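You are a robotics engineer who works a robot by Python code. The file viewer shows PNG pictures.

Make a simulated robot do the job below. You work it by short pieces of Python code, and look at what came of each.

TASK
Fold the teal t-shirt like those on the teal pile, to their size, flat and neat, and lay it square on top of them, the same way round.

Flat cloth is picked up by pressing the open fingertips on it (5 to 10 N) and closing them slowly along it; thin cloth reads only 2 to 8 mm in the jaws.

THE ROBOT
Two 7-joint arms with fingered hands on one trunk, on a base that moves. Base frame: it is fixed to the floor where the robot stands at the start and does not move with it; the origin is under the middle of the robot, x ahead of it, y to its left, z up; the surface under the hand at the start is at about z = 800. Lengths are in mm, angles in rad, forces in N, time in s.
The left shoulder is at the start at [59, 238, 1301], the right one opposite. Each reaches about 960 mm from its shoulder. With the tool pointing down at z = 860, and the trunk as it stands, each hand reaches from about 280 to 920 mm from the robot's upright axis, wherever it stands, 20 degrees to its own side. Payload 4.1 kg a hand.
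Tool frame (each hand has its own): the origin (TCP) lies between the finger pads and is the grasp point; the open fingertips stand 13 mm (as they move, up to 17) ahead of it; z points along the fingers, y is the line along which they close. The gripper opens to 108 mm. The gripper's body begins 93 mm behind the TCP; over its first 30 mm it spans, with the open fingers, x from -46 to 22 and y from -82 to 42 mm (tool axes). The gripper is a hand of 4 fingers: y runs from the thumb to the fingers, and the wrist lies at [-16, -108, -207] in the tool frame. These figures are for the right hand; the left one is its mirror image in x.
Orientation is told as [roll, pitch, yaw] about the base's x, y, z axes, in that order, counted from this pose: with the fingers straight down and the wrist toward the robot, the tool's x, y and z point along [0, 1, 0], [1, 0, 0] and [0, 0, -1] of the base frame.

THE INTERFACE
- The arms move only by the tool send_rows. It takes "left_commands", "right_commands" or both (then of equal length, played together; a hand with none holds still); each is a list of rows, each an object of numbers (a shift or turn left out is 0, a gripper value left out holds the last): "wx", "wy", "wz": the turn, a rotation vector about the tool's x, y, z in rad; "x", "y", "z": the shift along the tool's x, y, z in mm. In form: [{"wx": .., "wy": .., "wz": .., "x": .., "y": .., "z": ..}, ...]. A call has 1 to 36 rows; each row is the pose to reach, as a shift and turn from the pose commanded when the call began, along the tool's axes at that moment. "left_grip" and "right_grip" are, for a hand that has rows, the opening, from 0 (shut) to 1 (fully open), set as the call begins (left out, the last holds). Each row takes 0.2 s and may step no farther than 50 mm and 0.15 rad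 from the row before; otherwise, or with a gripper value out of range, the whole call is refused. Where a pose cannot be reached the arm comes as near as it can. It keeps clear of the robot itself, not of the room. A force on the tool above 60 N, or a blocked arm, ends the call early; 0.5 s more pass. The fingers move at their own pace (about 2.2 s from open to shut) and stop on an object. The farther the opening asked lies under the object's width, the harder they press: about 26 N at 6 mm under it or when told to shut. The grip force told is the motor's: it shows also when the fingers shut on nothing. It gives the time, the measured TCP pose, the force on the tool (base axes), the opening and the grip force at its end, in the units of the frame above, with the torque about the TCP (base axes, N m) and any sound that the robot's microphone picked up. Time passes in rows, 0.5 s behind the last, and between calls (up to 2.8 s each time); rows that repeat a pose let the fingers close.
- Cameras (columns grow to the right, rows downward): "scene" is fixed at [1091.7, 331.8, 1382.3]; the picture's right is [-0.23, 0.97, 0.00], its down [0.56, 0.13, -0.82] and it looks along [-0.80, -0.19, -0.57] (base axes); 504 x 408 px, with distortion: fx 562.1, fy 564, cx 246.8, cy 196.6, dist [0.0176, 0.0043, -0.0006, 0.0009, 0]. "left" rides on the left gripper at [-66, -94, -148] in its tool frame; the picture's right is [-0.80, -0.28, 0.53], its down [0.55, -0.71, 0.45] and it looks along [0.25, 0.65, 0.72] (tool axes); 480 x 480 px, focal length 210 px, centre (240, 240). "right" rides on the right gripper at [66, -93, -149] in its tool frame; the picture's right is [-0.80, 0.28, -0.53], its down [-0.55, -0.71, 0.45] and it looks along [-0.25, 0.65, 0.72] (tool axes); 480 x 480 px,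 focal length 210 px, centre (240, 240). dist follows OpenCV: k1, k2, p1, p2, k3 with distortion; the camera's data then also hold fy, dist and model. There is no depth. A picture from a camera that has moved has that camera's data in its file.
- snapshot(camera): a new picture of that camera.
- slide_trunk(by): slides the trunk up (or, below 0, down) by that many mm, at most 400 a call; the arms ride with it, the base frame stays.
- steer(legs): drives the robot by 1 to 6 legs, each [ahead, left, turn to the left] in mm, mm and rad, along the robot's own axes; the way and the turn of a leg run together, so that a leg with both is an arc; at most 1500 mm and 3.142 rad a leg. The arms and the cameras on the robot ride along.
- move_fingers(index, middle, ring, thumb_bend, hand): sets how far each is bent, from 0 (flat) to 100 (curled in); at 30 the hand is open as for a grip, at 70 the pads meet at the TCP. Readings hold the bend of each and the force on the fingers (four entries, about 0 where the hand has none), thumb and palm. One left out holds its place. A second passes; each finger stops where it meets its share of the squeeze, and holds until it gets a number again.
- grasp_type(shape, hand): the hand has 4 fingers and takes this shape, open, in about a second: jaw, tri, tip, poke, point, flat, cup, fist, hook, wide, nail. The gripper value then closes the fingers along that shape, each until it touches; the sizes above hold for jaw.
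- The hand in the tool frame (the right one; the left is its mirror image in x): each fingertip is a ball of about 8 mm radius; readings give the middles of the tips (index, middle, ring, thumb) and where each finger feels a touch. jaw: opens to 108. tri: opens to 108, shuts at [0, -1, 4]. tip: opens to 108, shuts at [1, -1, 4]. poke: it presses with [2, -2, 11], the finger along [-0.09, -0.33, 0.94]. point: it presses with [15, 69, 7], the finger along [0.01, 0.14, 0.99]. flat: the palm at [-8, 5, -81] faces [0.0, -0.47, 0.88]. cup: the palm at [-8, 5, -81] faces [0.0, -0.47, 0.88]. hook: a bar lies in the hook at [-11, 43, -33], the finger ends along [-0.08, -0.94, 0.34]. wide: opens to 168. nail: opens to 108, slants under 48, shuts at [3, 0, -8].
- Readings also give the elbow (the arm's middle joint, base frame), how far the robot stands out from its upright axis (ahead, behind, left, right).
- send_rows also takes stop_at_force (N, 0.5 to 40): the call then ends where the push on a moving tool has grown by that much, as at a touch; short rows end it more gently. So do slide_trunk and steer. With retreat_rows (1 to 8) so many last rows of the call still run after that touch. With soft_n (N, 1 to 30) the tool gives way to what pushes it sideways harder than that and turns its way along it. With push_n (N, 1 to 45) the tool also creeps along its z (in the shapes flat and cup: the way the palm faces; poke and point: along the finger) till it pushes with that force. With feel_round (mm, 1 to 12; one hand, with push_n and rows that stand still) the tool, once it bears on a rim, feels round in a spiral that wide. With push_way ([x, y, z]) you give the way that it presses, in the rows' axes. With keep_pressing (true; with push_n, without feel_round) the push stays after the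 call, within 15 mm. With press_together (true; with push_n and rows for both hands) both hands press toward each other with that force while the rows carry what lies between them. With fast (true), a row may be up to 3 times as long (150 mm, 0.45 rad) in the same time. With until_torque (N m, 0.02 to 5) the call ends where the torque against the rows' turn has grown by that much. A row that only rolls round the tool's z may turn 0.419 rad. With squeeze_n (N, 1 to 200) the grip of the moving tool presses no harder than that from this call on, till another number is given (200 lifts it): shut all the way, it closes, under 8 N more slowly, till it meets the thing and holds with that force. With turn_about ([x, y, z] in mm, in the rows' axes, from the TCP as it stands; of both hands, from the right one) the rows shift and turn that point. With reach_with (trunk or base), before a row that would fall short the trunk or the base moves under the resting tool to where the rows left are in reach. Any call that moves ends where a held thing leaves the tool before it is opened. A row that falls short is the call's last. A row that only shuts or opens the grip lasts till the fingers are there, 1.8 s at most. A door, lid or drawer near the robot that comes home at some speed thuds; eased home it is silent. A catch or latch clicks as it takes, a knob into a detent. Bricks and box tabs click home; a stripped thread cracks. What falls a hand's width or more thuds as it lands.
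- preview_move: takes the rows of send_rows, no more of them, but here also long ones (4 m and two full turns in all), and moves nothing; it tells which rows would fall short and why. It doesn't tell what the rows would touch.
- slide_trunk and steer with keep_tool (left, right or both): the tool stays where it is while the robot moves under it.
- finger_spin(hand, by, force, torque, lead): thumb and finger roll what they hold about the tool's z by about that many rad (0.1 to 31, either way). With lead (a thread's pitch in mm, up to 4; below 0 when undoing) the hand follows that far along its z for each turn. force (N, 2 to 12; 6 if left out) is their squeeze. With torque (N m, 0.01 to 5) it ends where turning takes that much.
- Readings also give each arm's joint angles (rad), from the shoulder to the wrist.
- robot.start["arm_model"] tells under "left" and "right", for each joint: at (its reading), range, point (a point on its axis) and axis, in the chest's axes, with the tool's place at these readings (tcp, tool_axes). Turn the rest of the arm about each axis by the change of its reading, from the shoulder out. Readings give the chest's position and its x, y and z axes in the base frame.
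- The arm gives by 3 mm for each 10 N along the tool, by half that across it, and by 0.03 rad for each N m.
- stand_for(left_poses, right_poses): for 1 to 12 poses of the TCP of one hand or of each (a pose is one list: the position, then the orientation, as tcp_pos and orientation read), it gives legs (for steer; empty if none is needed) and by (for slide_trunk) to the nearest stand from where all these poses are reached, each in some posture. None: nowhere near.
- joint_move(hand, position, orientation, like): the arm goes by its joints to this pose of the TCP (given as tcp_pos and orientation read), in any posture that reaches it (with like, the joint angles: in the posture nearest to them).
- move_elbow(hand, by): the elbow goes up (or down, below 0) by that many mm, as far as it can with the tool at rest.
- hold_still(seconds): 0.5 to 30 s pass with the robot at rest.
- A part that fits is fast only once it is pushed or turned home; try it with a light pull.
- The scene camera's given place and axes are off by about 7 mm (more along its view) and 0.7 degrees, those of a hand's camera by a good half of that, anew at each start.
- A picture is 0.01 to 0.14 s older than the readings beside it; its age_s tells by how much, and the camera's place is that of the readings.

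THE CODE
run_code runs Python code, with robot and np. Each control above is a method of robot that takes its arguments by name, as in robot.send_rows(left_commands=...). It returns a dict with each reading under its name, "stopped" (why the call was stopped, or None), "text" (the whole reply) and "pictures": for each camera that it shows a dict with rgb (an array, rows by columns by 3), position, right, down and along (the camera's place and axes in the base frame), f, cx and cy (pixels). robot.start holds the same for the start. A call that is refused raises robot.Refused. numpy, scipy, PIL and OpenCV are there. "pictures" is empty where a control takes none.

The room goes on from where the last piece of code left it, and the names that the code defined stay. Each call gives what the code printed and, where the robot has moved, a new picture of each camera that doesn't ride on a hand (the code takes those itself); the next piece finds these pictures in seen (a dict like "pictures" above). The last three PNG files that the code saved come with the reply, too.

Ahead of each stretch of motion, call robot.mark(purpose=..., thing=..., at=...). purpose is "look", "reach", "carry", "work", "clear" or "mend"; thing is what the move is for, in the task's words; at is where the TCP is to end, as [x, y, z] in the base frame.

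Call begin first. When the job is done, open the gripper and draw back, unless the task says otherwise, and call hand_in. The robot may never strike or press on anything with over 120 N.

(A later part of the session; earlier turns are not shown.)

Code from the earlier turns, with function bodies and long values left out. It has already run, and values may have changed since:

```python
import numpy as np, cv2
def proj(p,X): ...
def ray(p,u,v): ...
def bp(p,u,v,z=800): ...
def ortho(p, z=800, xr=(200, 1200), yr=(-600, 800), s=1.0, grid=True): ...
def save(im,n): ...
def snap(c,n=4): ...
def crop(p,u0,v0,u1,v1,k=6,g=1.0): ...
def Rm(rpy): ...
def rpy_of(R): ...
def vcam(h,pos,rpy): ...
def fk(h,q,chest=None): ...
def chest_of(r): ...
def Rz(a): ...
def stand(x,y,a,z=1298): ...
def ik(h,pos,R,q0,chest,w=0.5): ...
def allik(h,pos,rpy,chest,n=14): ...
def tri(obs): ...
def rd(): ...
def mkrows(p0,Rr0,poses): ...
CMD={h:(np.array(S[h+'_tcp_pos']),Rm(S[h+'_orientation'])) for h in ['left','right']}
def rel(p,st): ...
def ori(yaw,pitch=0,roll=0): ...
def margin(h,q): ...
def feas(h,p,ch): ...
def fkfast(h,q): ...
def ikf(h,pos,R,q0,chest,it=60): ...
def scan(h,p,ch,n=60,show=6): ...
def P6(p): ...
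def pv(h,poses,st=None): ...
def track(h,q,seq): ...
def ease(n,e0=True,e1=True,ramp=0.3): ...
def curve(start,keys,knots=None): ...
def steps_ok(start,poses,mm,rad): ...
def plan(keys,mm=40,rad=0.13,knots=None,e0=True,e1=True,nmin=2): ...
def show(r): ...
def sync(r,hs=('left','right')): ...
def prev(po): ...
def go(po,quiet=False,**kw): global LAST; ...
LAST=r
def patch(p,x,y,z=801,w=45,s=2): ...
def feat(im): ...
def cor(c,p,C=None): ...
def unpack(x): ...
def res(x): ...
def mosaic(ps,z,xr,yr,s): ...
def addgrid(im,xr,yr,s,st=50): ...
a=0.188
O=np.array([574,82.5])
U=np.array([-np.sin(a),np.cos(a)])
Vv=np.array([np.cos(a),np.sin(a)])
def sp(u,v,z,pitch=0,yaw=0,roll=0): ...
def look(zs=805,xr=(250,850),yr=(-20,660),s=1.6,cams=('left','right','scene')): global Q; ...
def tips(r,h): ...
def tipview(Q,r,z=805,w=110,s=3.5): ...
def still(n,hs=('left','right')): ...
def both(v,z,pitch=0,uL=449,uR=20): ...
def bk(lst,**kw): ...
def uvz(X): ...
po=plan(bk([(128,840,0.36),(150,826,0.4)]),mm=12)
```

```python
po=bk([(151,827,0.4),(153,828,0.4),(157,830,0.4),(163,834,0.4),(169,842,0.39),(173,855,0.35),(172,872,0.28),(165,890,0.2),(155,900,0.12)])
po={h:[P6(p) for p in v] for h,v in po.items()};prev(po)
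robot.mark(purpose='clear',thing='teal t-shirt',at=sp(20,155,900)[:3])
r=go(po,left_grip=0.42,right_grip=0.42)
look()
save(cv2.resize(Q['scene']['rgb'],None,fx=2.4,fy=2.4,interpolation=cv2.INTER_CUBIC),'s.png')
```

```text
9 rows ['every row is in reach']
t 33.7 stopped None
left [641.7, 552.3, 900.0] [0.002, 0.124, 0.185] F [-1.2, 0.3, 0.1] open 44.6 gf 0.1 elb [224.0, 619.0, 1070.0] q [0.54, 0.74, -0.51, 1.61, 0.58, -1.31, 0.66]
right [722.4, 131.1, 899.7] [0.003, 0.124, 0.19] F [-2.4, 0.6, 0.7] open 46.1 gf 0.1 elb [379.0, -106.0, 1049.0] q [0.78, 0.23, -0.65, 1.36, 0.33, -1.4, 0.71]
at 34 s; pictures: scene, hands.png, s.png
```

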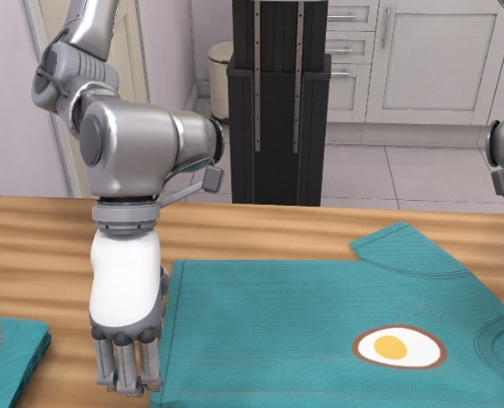

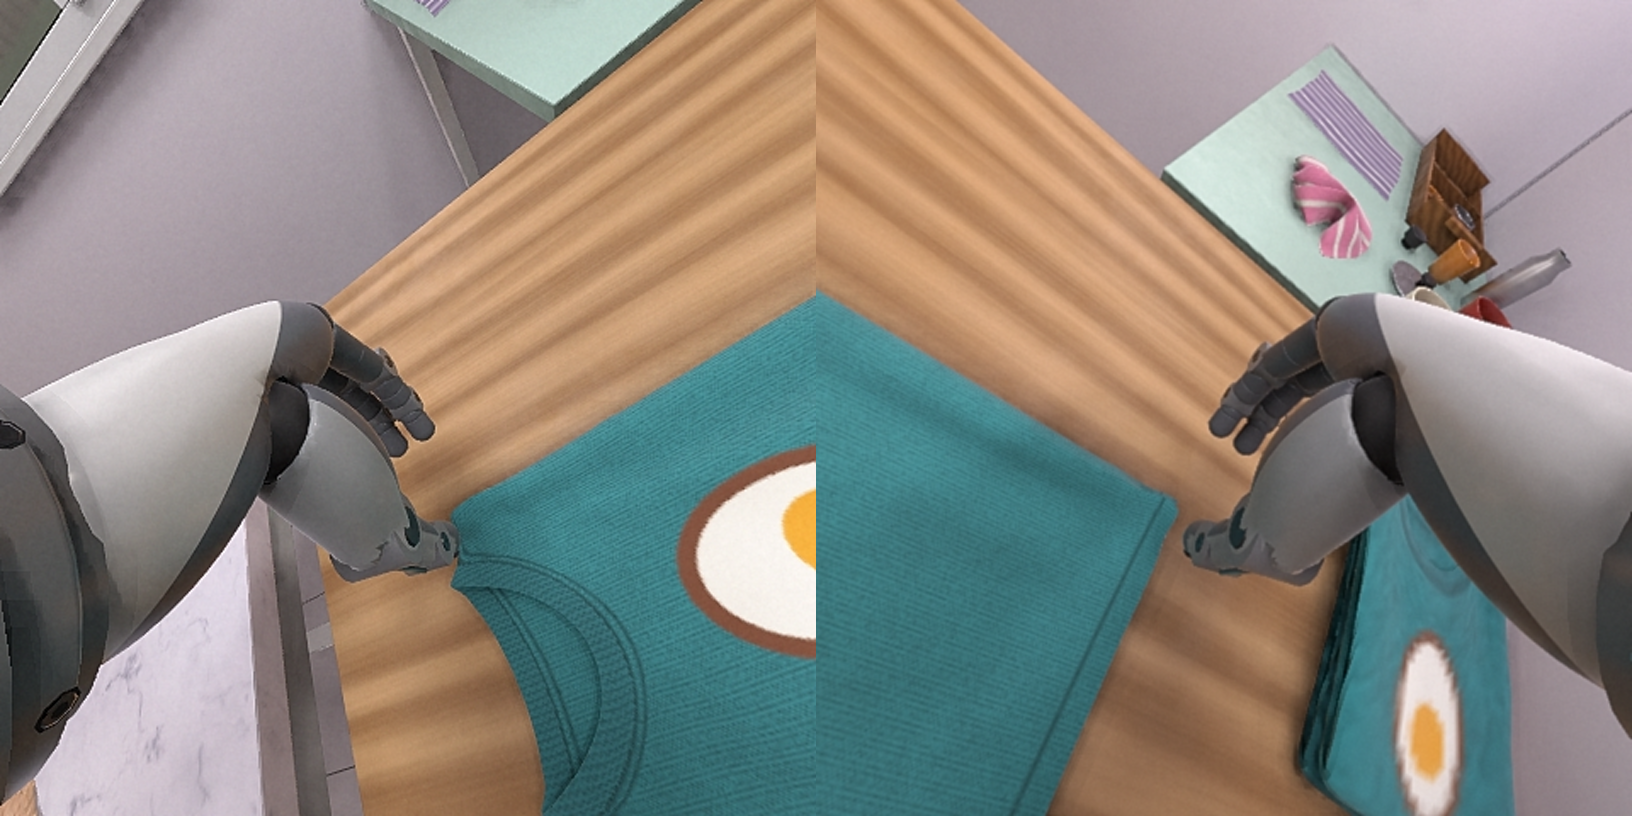

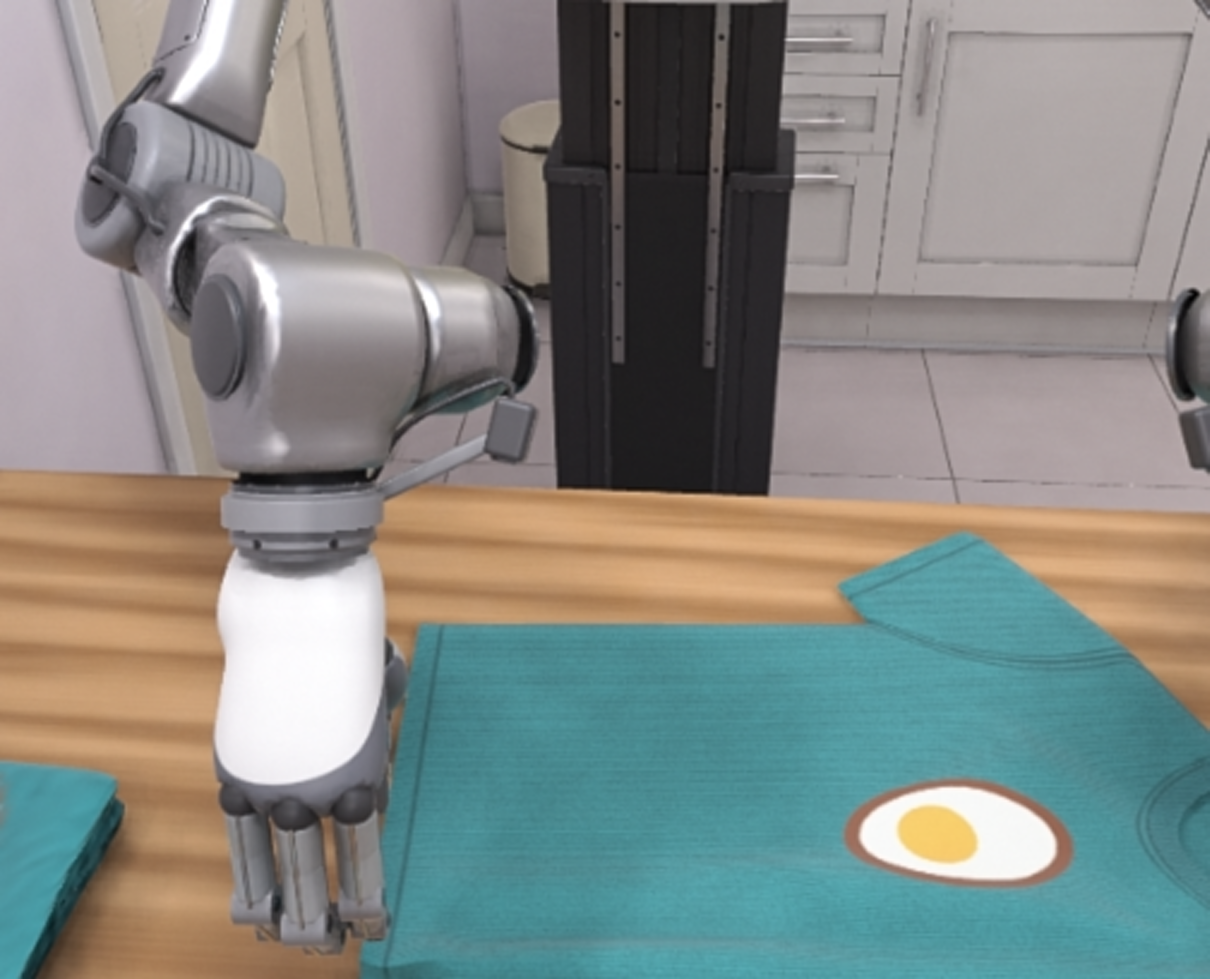

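```python
def orthoF(p,z,O_,a_,ur,vr,s,grid=True):
    # image: left = +u, up = +v
    U_=np.array([-np.sin(a_),np.cos(a_)]);V_=np.array([np.cos(a_),np.sin(a_)])
    uu,vv=np.meshgrid(np.arange(ur[1],ur[0],-1/s),np.arange(vr[1],vr[0],-1/s))
    XY=O_+uu[...,None]*U_+vv[...,None]*V_
    uv=np.nan_to_num(proj(p,np.concatenate([XY,np.full(uu.shape+(1,),z)],-1)),nan=-100).astype(np.float32)
    im=np.ascontiguousarray(cv2.remap(p['rgb'],uv[...,0],uv[...,1],cv2.INTER_CUBIC))
    return addgrid(im,vr,ur,s) if grid else im
Q5=Q
for c in ['left','right','scene']:
    save(orthoF(Q[c],808,O,a,(-40,540),(-250,200),2),f'{c}.png')
```

```text
at 34 s; pictures: left.png, right.png, scene.png
```

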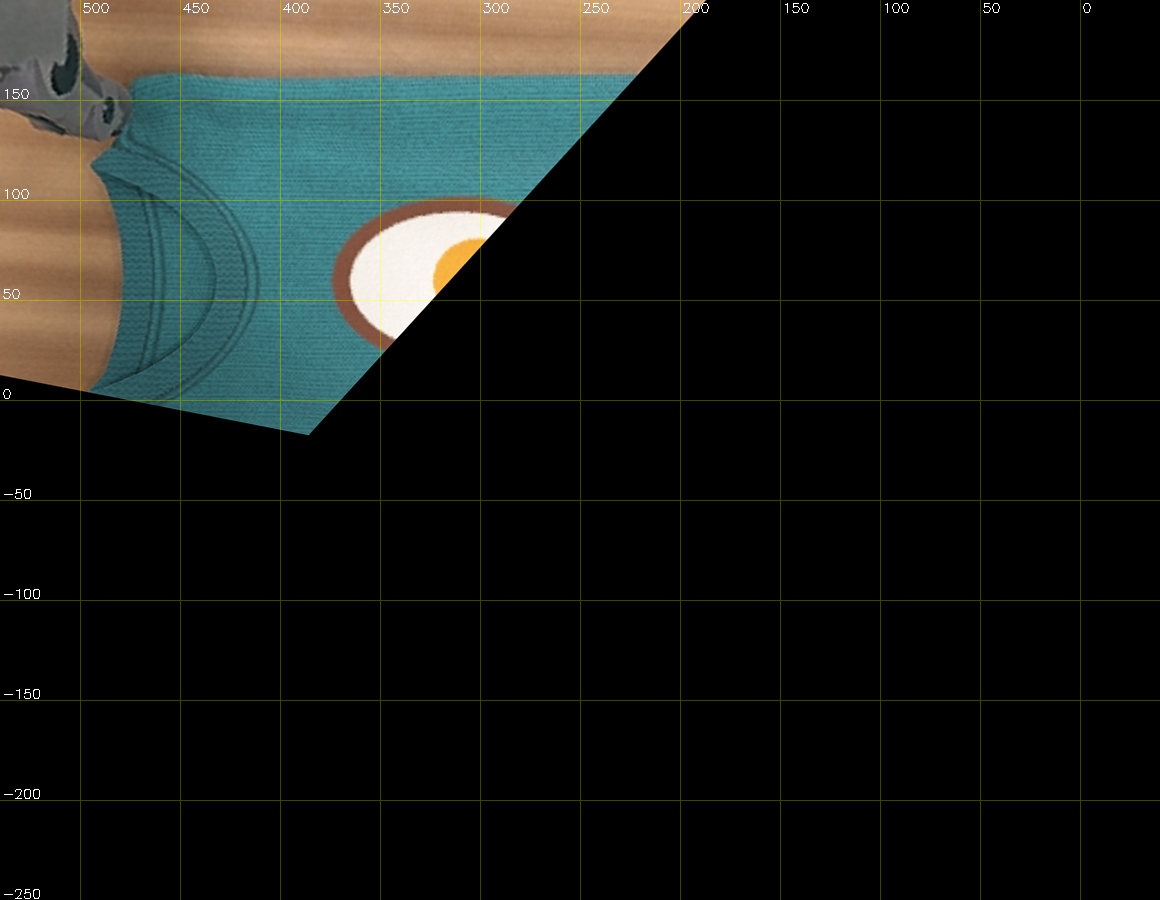

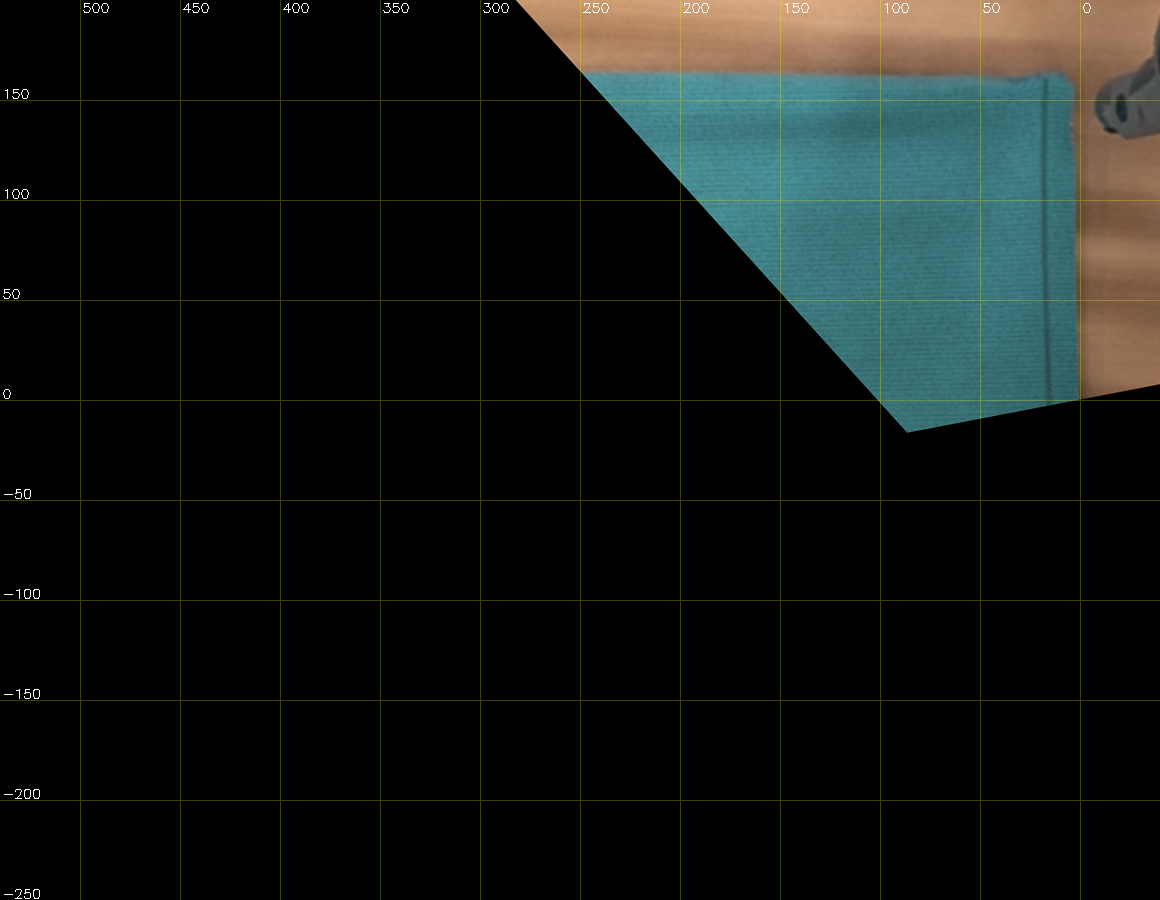

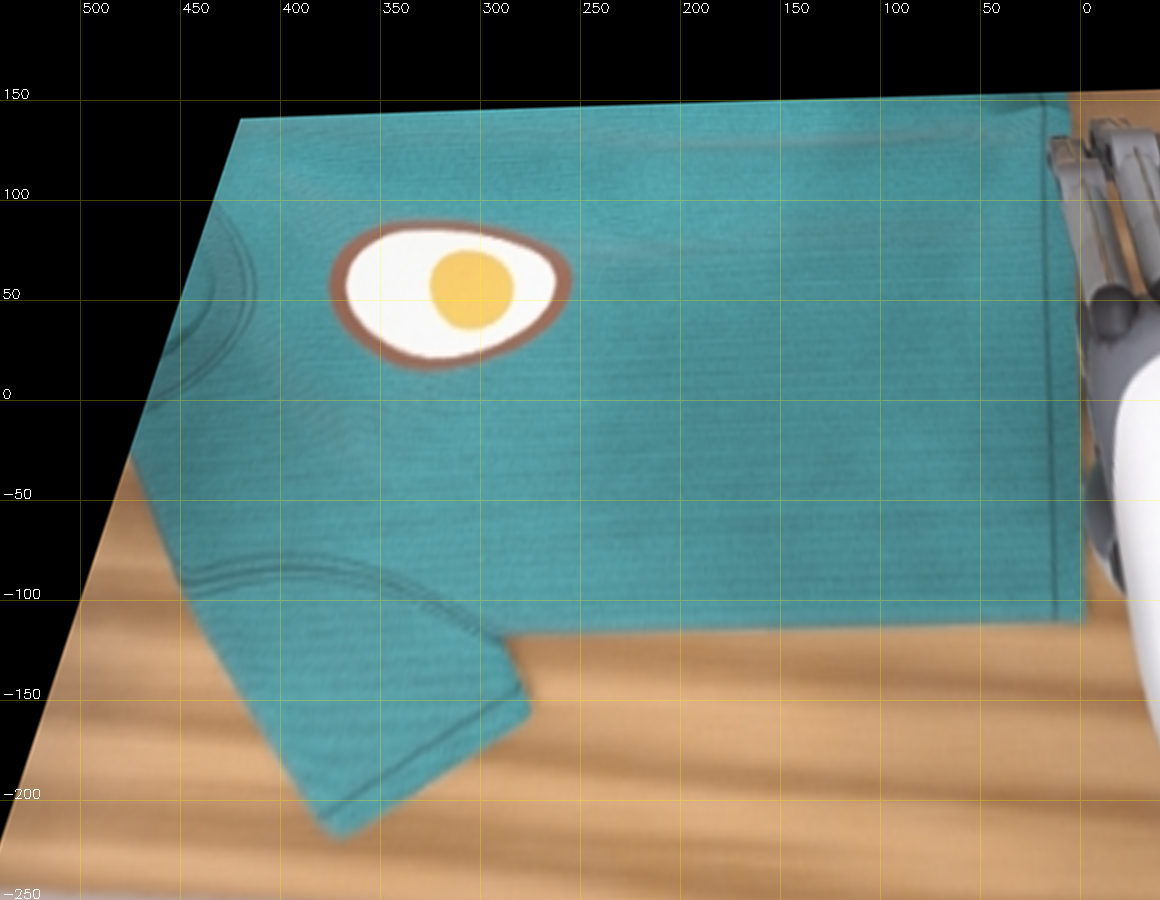

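```python
po=plan({'left':[sp(450,20,890),sp(450,-40,845),sp(450,-43,819)],'right':[sp(21,20,890),sp(21,-40,845),sp(21,-43,819)]},mm=35);prev(po)
robot.mark(purpose='reach',thing='teal t-shirt, near fold line',at=sp(21,-43,814)[:3])
r=go(po)
look()
save(tipview(Q,LAST,z=803),'a.png')
Q6=Q
```

```text
10 rows ['every row is in reach']
t 36.1 stopped None
left [446.5, 516.1, 819.3] [-0.002, 0.002, 0.187] F [-0.7, 0.1, 1.1] open 44.6 gf 0.0 elb [17.0, 627.0, 1011.0] q [-0.05, 0.77, -0.49, 2.09, 0.16, -1.15, 0.86]
right [527.4, 94.6, 819.5] [0.0, 0.005, 0.192] F [-1.2, 0.2, 1.3] open 46.1 gf 0.0 elb [212.0, -194.0, 949.0] q [0.26, 0.35, -0.83, 1.92, -0.06, -1.39, 0.88]
at 36 s; pictures: scene, hands.png, a.png
```

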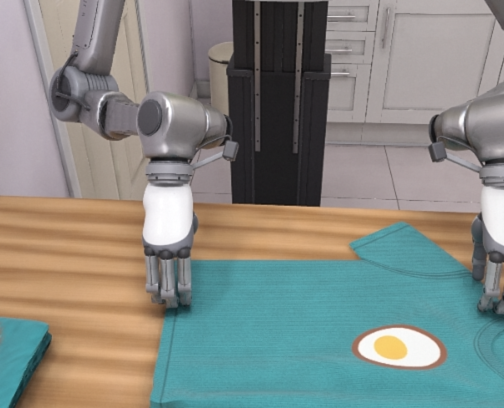

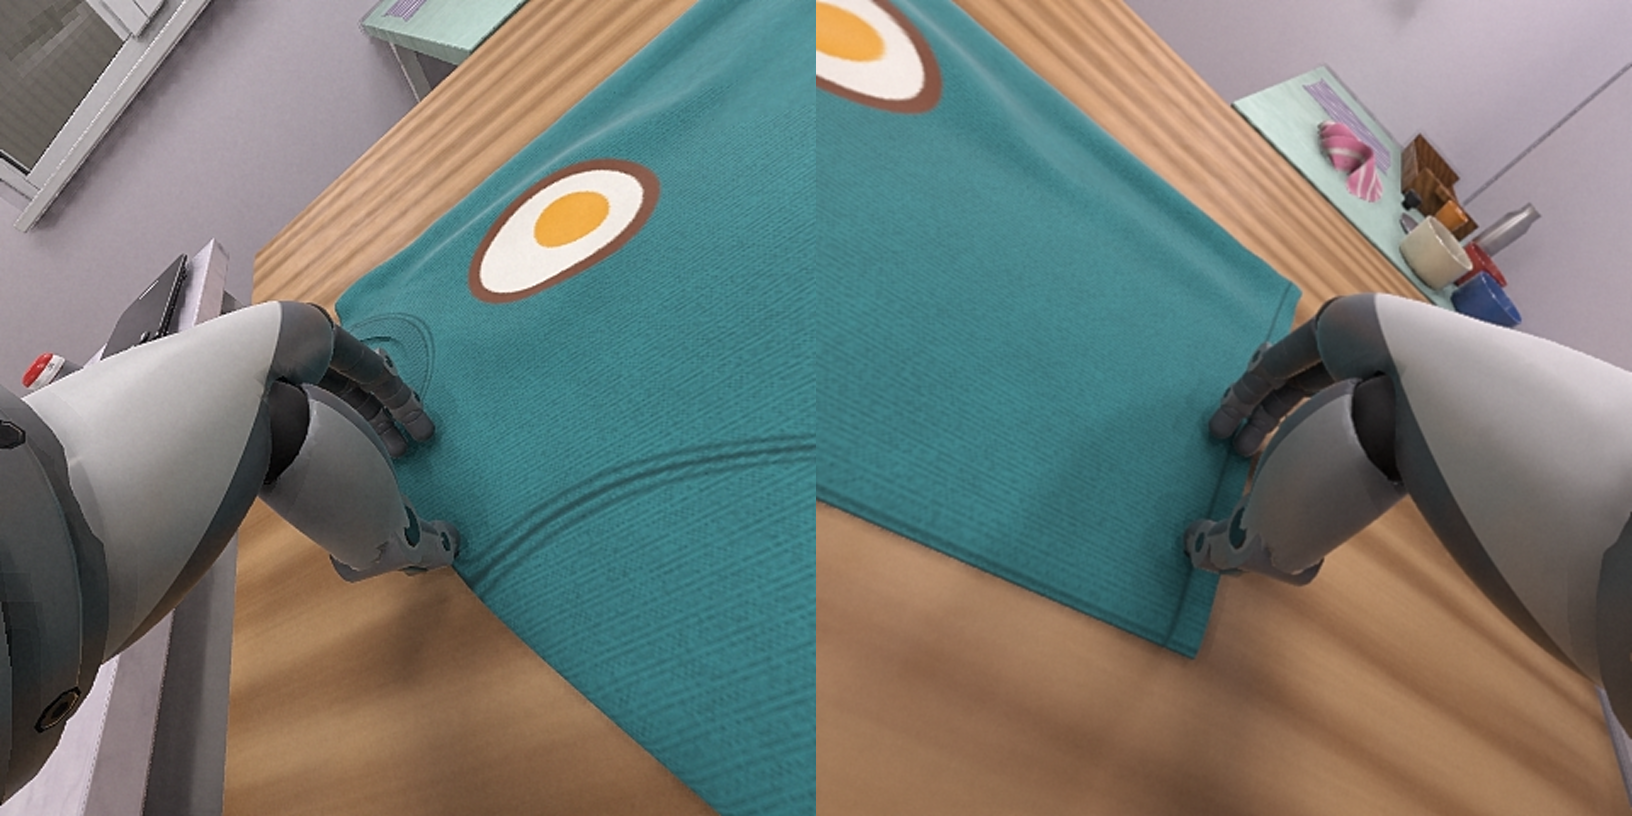

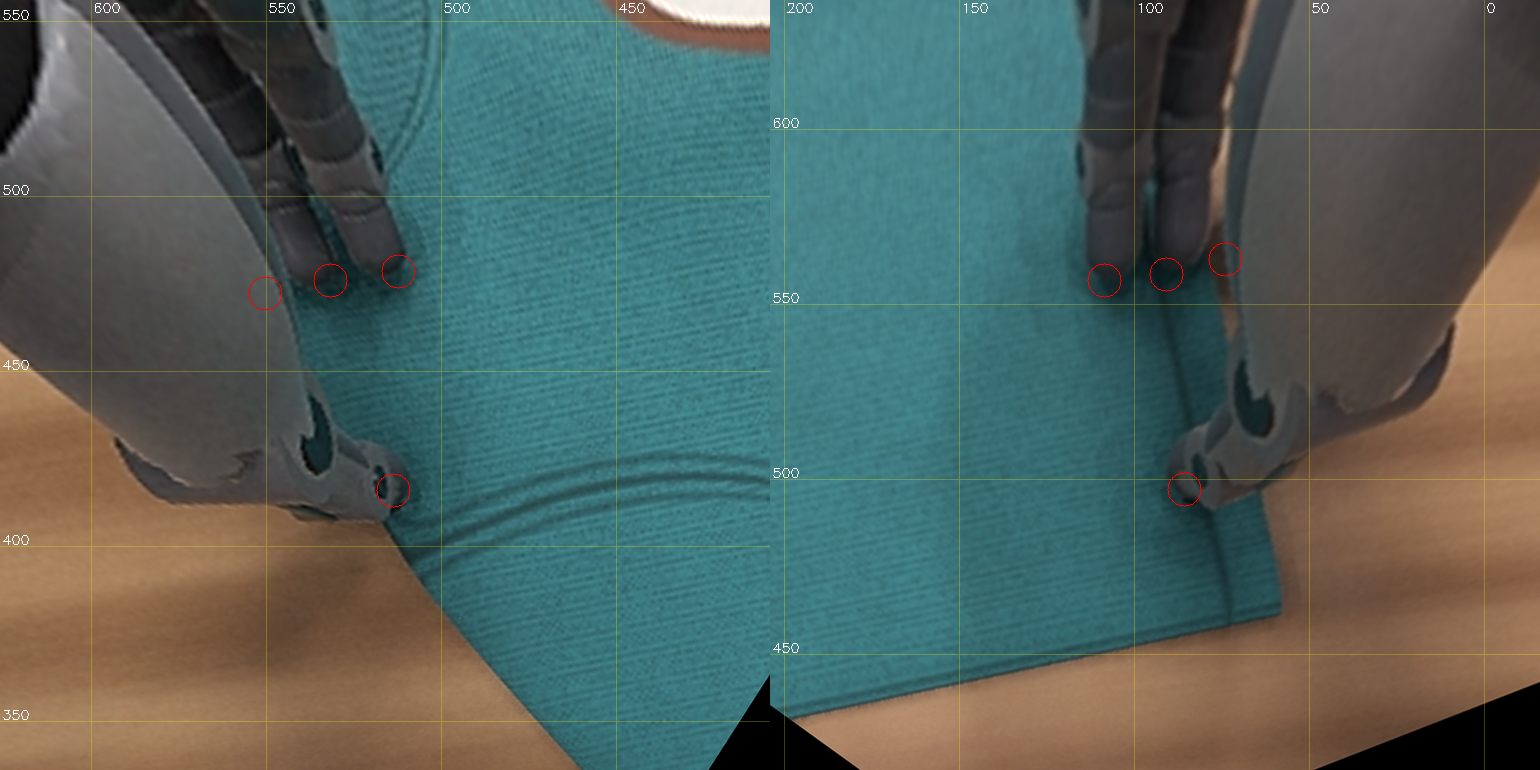

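```python
def edge_v(p,u,z,v0,v1,O_=O,a_=a):
    U_=np.array([-np.sin(a_),np.cos(a_)]);V_=np.array([np.cos(a_),np.sin(a_)])
    vs=np.arange(v0,v1,0.25*np.sign(v1-v0));acc=0
    for du in (-4,-2,0,2,4):
        X=np.c_[O_+(u+du)*U_+vs[:,None]*V_,np.full(len(vs),z)]
        uv=np.nan_to_num(proj(p,X),nan=-100).astype(np.float32)
        c=cv2.remap(p['rgb'].astype(np.float32),uv[None,:,0],uv[None,:,1],cv2.INTER_LINEAR)[0]
        acc=acc+(c[:,0]-c[:,2])/(c.sum(1)+1)
    acc/=5;i=np.argmax(acc>-0.02)
    return vs[i]
for h,us in [('left',(440,400,350,300)),('right',(200,150,100,50,15))]:
    for u in us:
        A=[];b=[]
        for Qx in (Q5,Q6):
            v=edge_v(Qx[h],u,801,120,230);c=uvz(Qx[h]['position'])
            d=np.array([v-c[1],801-c[2]]);d/=np.linalg.norm(d);n=np.array([-d[1],d[0]])
            A.append([n[0],n[1]+1]);b.append(n[0]*v)
        vc,rr=np.linalg.solve(A,b);print(h,u,'edge',round(vc+rr,1),'height',round(2*rr,1))
```

```text
left 440 edge 161.0 height 20.5
left 400 edge 160.7 height 15.5
left 350 edge 162.1 height 14.6
left 300 edge 172.8 height -45.3
right 200 edge 163.4 height 13.8
right 150 edge 162.6 height 15.7
right 100 edge 161.3 height 17.5
right 50 edge 161.0 height 19.2
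right 15 edge 162.1 height 20.6
at 36 s; pictures: none, as the robot has not moved
```

```python
po={'left':[P6(sp(446,-41,817)),P6(sp(445,-40,815))],'right':[P6(sp(21,-41,817)),P6(sp(21,-40,815))]}
for h in po: po[h]+= [po[h][-1]]*5
r=go(po,push_n=8)
```

```text
t 38.0 stopped None
left [451.0, 512.0, 813.8] [0.0, -0.009, 0.188] F [-2.5, 1.6, 8.2] open 46.1 gf 0.2 elb [20.0, 621.0, 1006.0] q [-0.04, 0.74, -0.5, 2.06, 0.14, -1.14, 0.86]
right [530.2, 95.1, 814.4] [0.002, 0.0, 0.192] F [-2.4, 0.4, 6.8] open 44.8 gf 0.1 elb [212.0, -193.0, 948.0] q [0.26, 0.34, -0.83, 1.9, -0.07, -1.37, 0.88]
at 38 s; pictures: scene
```

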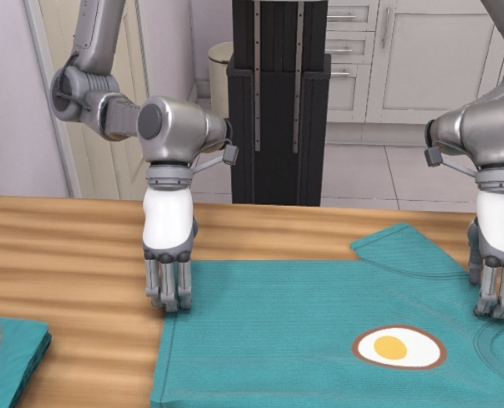

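```python
V3=np.r_[Vv,0];U3=np.r_[U,0]
po={h:[(CMD[h][0]+d*V3,CMD[h][1]) for d in (6,12,17,21,24,25,25,25,25)] for h in CMD}
robot.mark(purpose='work',thing='teal t-shirt, pinch the near fold line',at=sp(21,-15,814)[:3])
r=go(po,push_n=8,left_grip=0,right_grip=0,squeeze_n=7.5)
print([l for l in r['text'].split('\n') if 'tips' in l])
look()
```

```text
t 40.3 stopped None
left [476.0, 516.4, 814.5] [0.0, -0.002, 0.187] F [-0.6, -0.3, 8.5] open 0.0 gf 7.5 elb [44.0, 621.0, 1006.0] q [0.02, 0.74, -0.5, 2.0, 0.18, -1.14, 0.84]
right [554.3, 100.3, 814.9] [0.002, 0.005, 0.194] F [-2.3, -0.1, 7.9] open 0.0 gf 7.4 elb [230.0, -183.0, 953.0] q [0.31, 0.33, -0.81, 1.83, -0.03, -1.35, 0.87]
['left_fingertips: [[-8.6, 2.9, 5.1], [8.7, 3.8, 5.3], [28.4, 0.4, 0.6], [0.3, -13.1, 5.4]]', 'right_fingertips: [[8.0, 0.9, 3.4], [-9.5, 2.9, 4.2], [-27.3, 0.4, 0.4], [-0.1, -14.0, 3.1]]']
at 41 s; pictures: scene, hands.png
```

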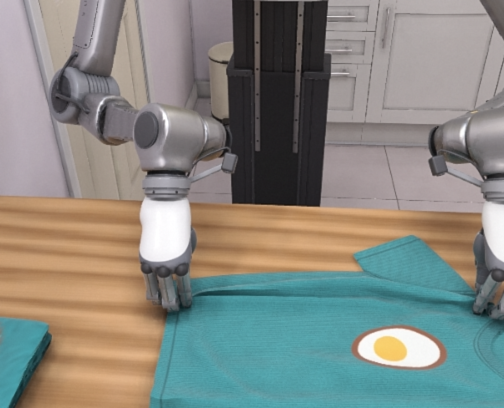

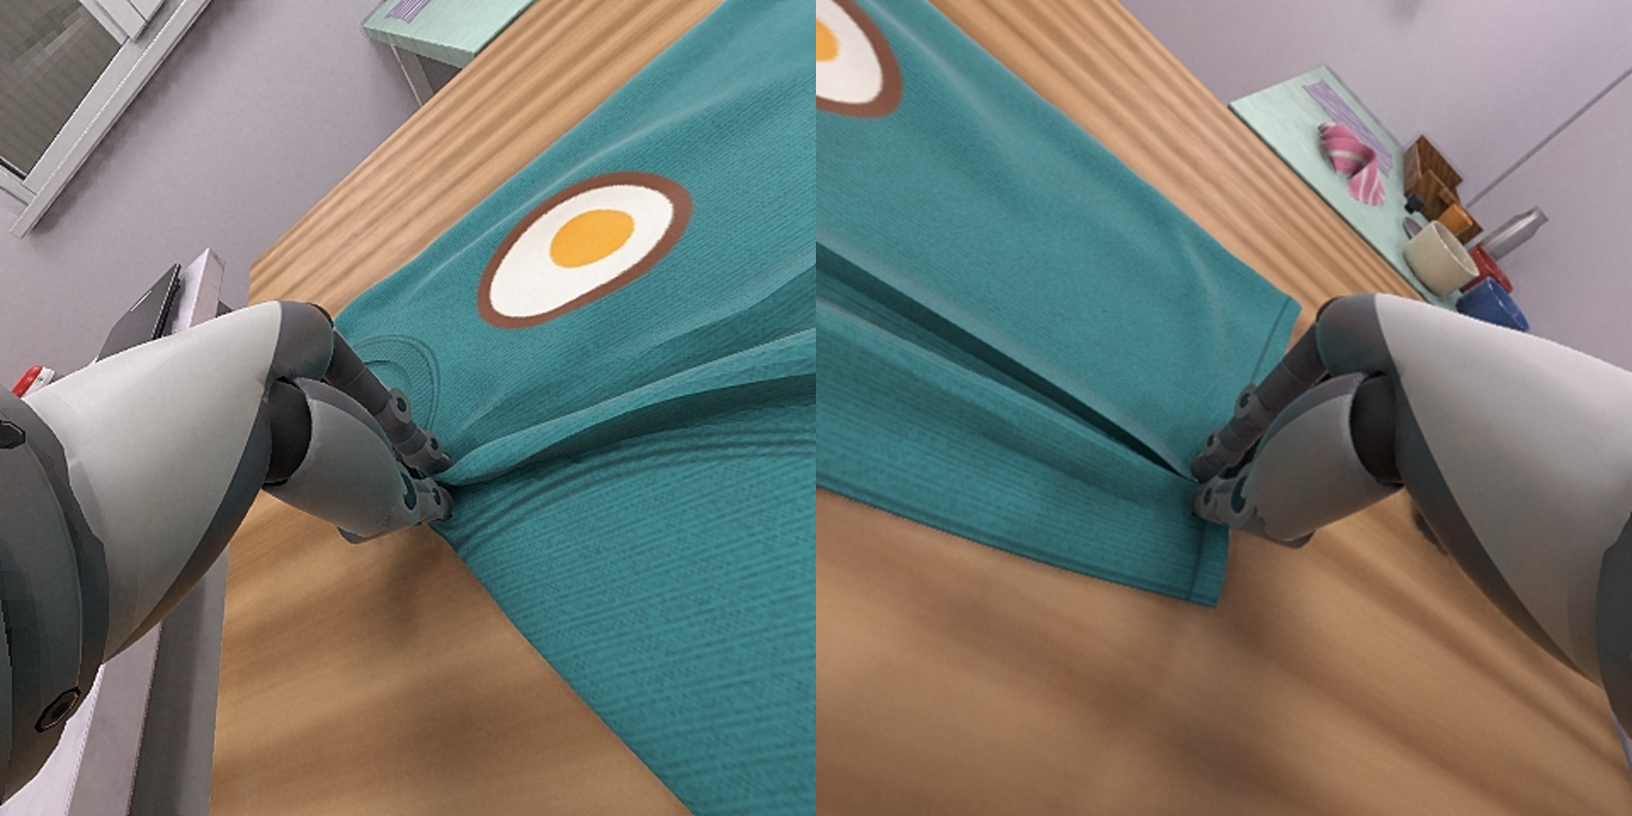

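```python
for h in CMD: CMD[h]=(CMD[h][0]-[0,0,2.7],CMD[h][1])
K2=dict(uL=447,uR=19)
po=plan(bk([(-12,826),(17,870),(45,898)],**K2),mm=16);prev(po)
robot.mark(purpose='work',thing='teal t-shirt, fold the near side under',at=sp(19,-22,826)[:3])
r=go(po,left_grip=0,right_grip=0,squeeze_n=200)
look()
```

```text
9 rows ['every row is in reach']
t 43.1 stopped None
left [534.1, 530.2, 896.6] [-0.002, 0.002, 0.187] F [-1.1, 0.0, -0.3] open 0.0 gf 26.5 elb [110.0, 641.0, 1034.0] q [0.21, 0.8, -0.44, 2.03, 0.37, -1.31, 0.81]
right [614.7, 109.6, 897.6] [0.002, 0.0, 0.185] F [-1.7, 0.5, -2.2] open 0.0 gf 26.0 elb [295.0, -161.0, 983.0] q [0.49, 0.3, -0.71, 1.84, 0.1, -1.5, 0.81]
at 43 s; pictures: scene, hands.png
```

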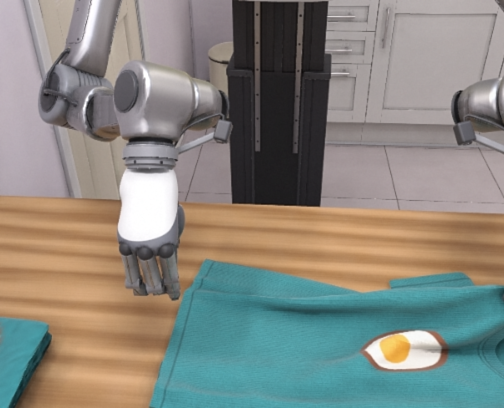

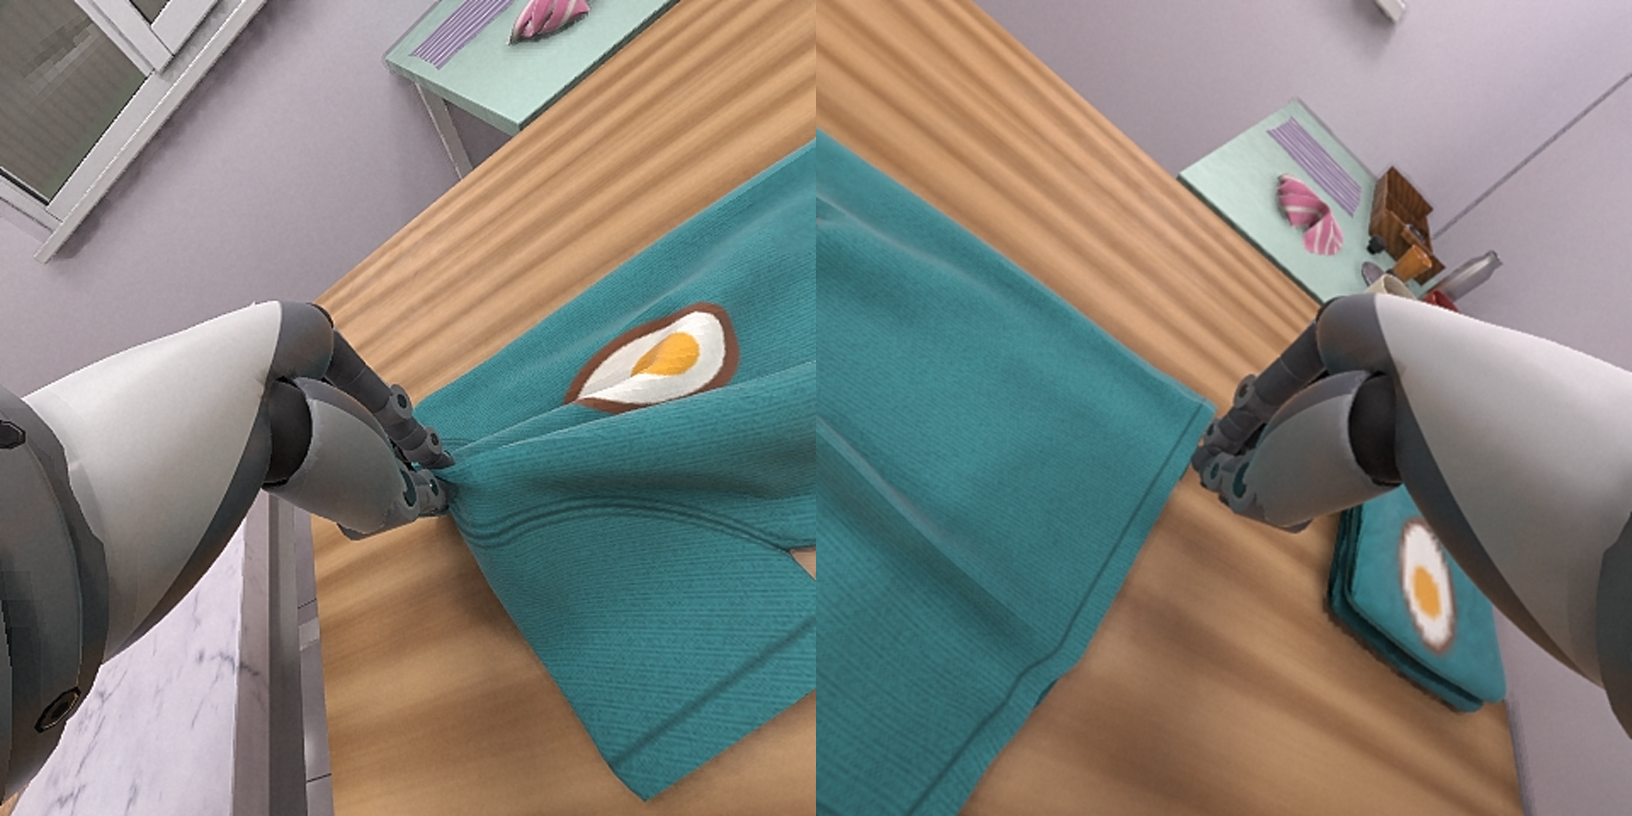

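```python
print(LAST['text'])
save(orthoF(Q['right'],804,O,a,(-40,300),(-150,200),3),'a.png')
save(orthoF(Q['scene'],804,O,a,(-40,540),(-250,200),2),'b.png')
save(crop(Q['right'],60,330,220,480,6,0.8),'c.png')
```

```text
clock: 43.1
left_tcp_pos: [534.1, 530.2, 896.6]
left_orientation: [-0.002, 0.002, 0.187]
left_wrist_force: [-1.1, 0.0, -0.3]
left_ft_torque: [-0.09, -0.12, 0.0]
left_opening: 0.0
left_finger_force: 26.5
left_shape: jaw
left_bend: [70.0, 71.0, 72.0, 71.0]
left_finger forces: [0.0, 0.1, 0.0, 0.0, 0.0, 0.0]
left_fingertips: [[-9.5, 2.9, 4.7], [8.9, 1.1, 4.0], [28.4, 0.4, 0.6], [-0.8, -8.7, 3.2]]
left_joint angles: [0.209, 0.796, -0.44, 2.032, 0.367, -1.307, 0.81]
left_elbow: [110.0, 641.0, 1034.0]
right_tcp_pos: [614.7, 109.6, 897.6]
right_orientation: [0.002, 0.0, 0.185]
right_wrist_force: [-1.7, 0.5, -2.2]
right_ft_torque: [-0.12, -0.26, -0.07]
right_opening: 0.0
right_finger_force: 26.0
right_shape: jaw
right_bend: [69.0, 74.0, 71.0, 75.0]
right_finger forces: [0.1, 0.0, 0.1, 0.0, 0.0, 0.1]
right_fingertips: [[9.4, 6.0, 5.1], [-9.8, -4.5, 0.4], [-27.2, 4.1, -0.4], [2.9, 0.9, 0.5]]
right_joint angles: [0.489, 0.302, -0.709, 1.836, 0.103, -1.501, 0.81]
right_elbow: [295.0, -161.0, 983.0]
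left joints allow a turn about the tool's z of: [4.014, -3.491]
right joints allow a turn about the tool's z of: [1.222, -4.014]
trunk travel left (down, up): [-805.0, 135.0]
robot x, y, heading: [-12.1, 127.5, 0.093]
stands out: [670.0, 290.0, 580.0, 390.0]
chest position: [-11.1, 129.2, 1298.0]
chest axes: [[0.9954, 0.096, -0.0033], [-0.096, 0.9954, -0.0011], [0.0031, 0.0014, 1.0]]
at 43 s; pictures: a.png, b.png, c.png
```

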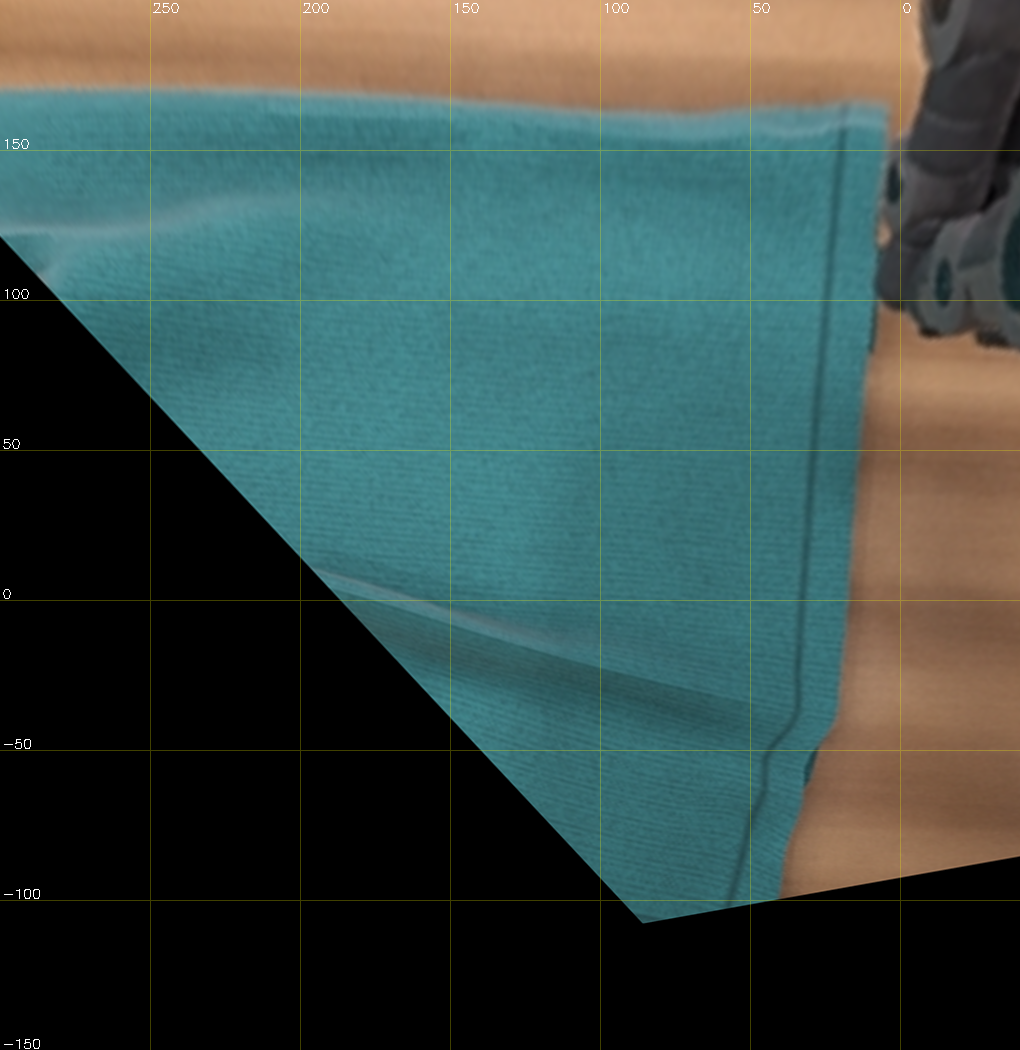

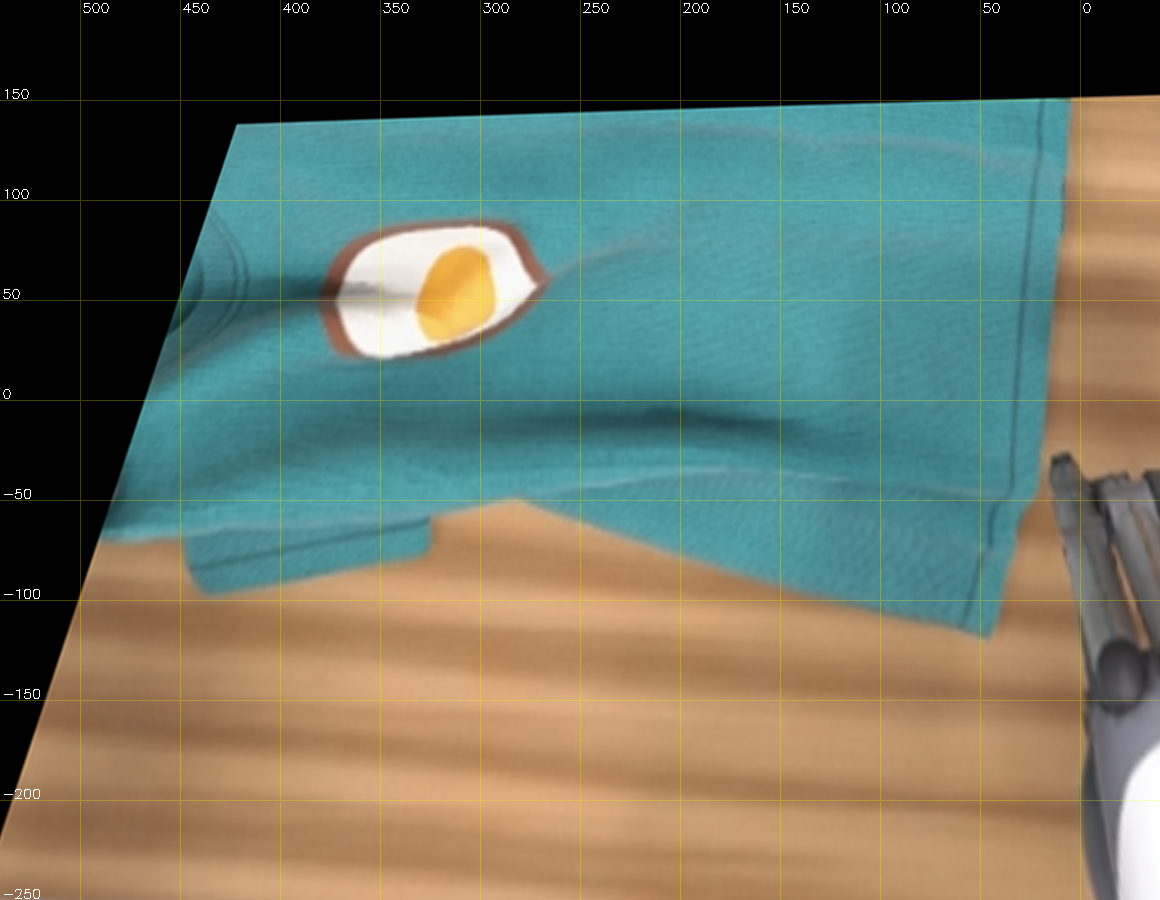

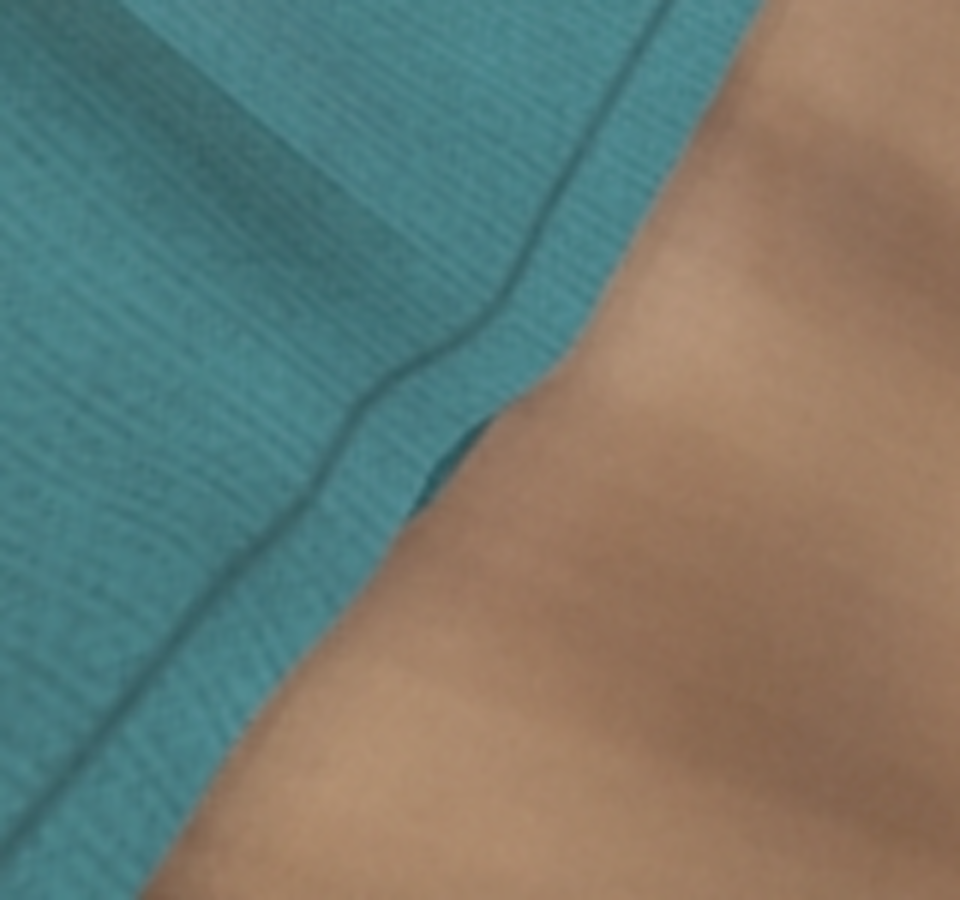

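```python
sync(LAST)
po=plan({'right':[sp(44,-30,850,0,-0.13),sp(48,-38,820,0,-0.15)]},mm=24);prev(po)
robot.mark(purpose='mend',thing='teal t-shirt, pinch the hem again',at=sp(48,-38,814)[:3])
r=go(po,right_grip=0.49)
look()
save(tipview(Q,LAST,z=803),'a.png')
print(r['right_fingertips'],r['left_fingertips'])
```

```text
7 rows ['every row is in reach']
t 45.1 stopped None
left [534.4, 530.0, 896.3] [-0.002, 0.0, 0.187] F [-1.2, 0.2, -0.2] open 0.0 gf 25.9 elb [110.0, 641.0, 1034.0] q [0.21, 0.8, -0.44, 2.03, 0.37, -1.31, 0.81]
right [528.0, 121.5, 818.8] [-0.002, 0.002, 0.038] F [-0.8, 1.3, 0.7] open 52.2 gf 0.1 elb [215.0, -155.0, 942.0] q [0.28, 0.25, -0.86, 1.85, -0.18, -1.48, 1.02]
[[9.0, 33.3, 4.1], [-9.4, 34.0, 3.8], [-28.1, 34.5, 0.6], [-3.0, -35.1, 3.1]] [[-9.5, 2.9, 4.7], [8.9, 1.1, 4.0], [28.4, 0.4, 0.6], [-0.8, -8.7, 3.2]]
at 45 s; pictures: scene, hands.png, a.png
```

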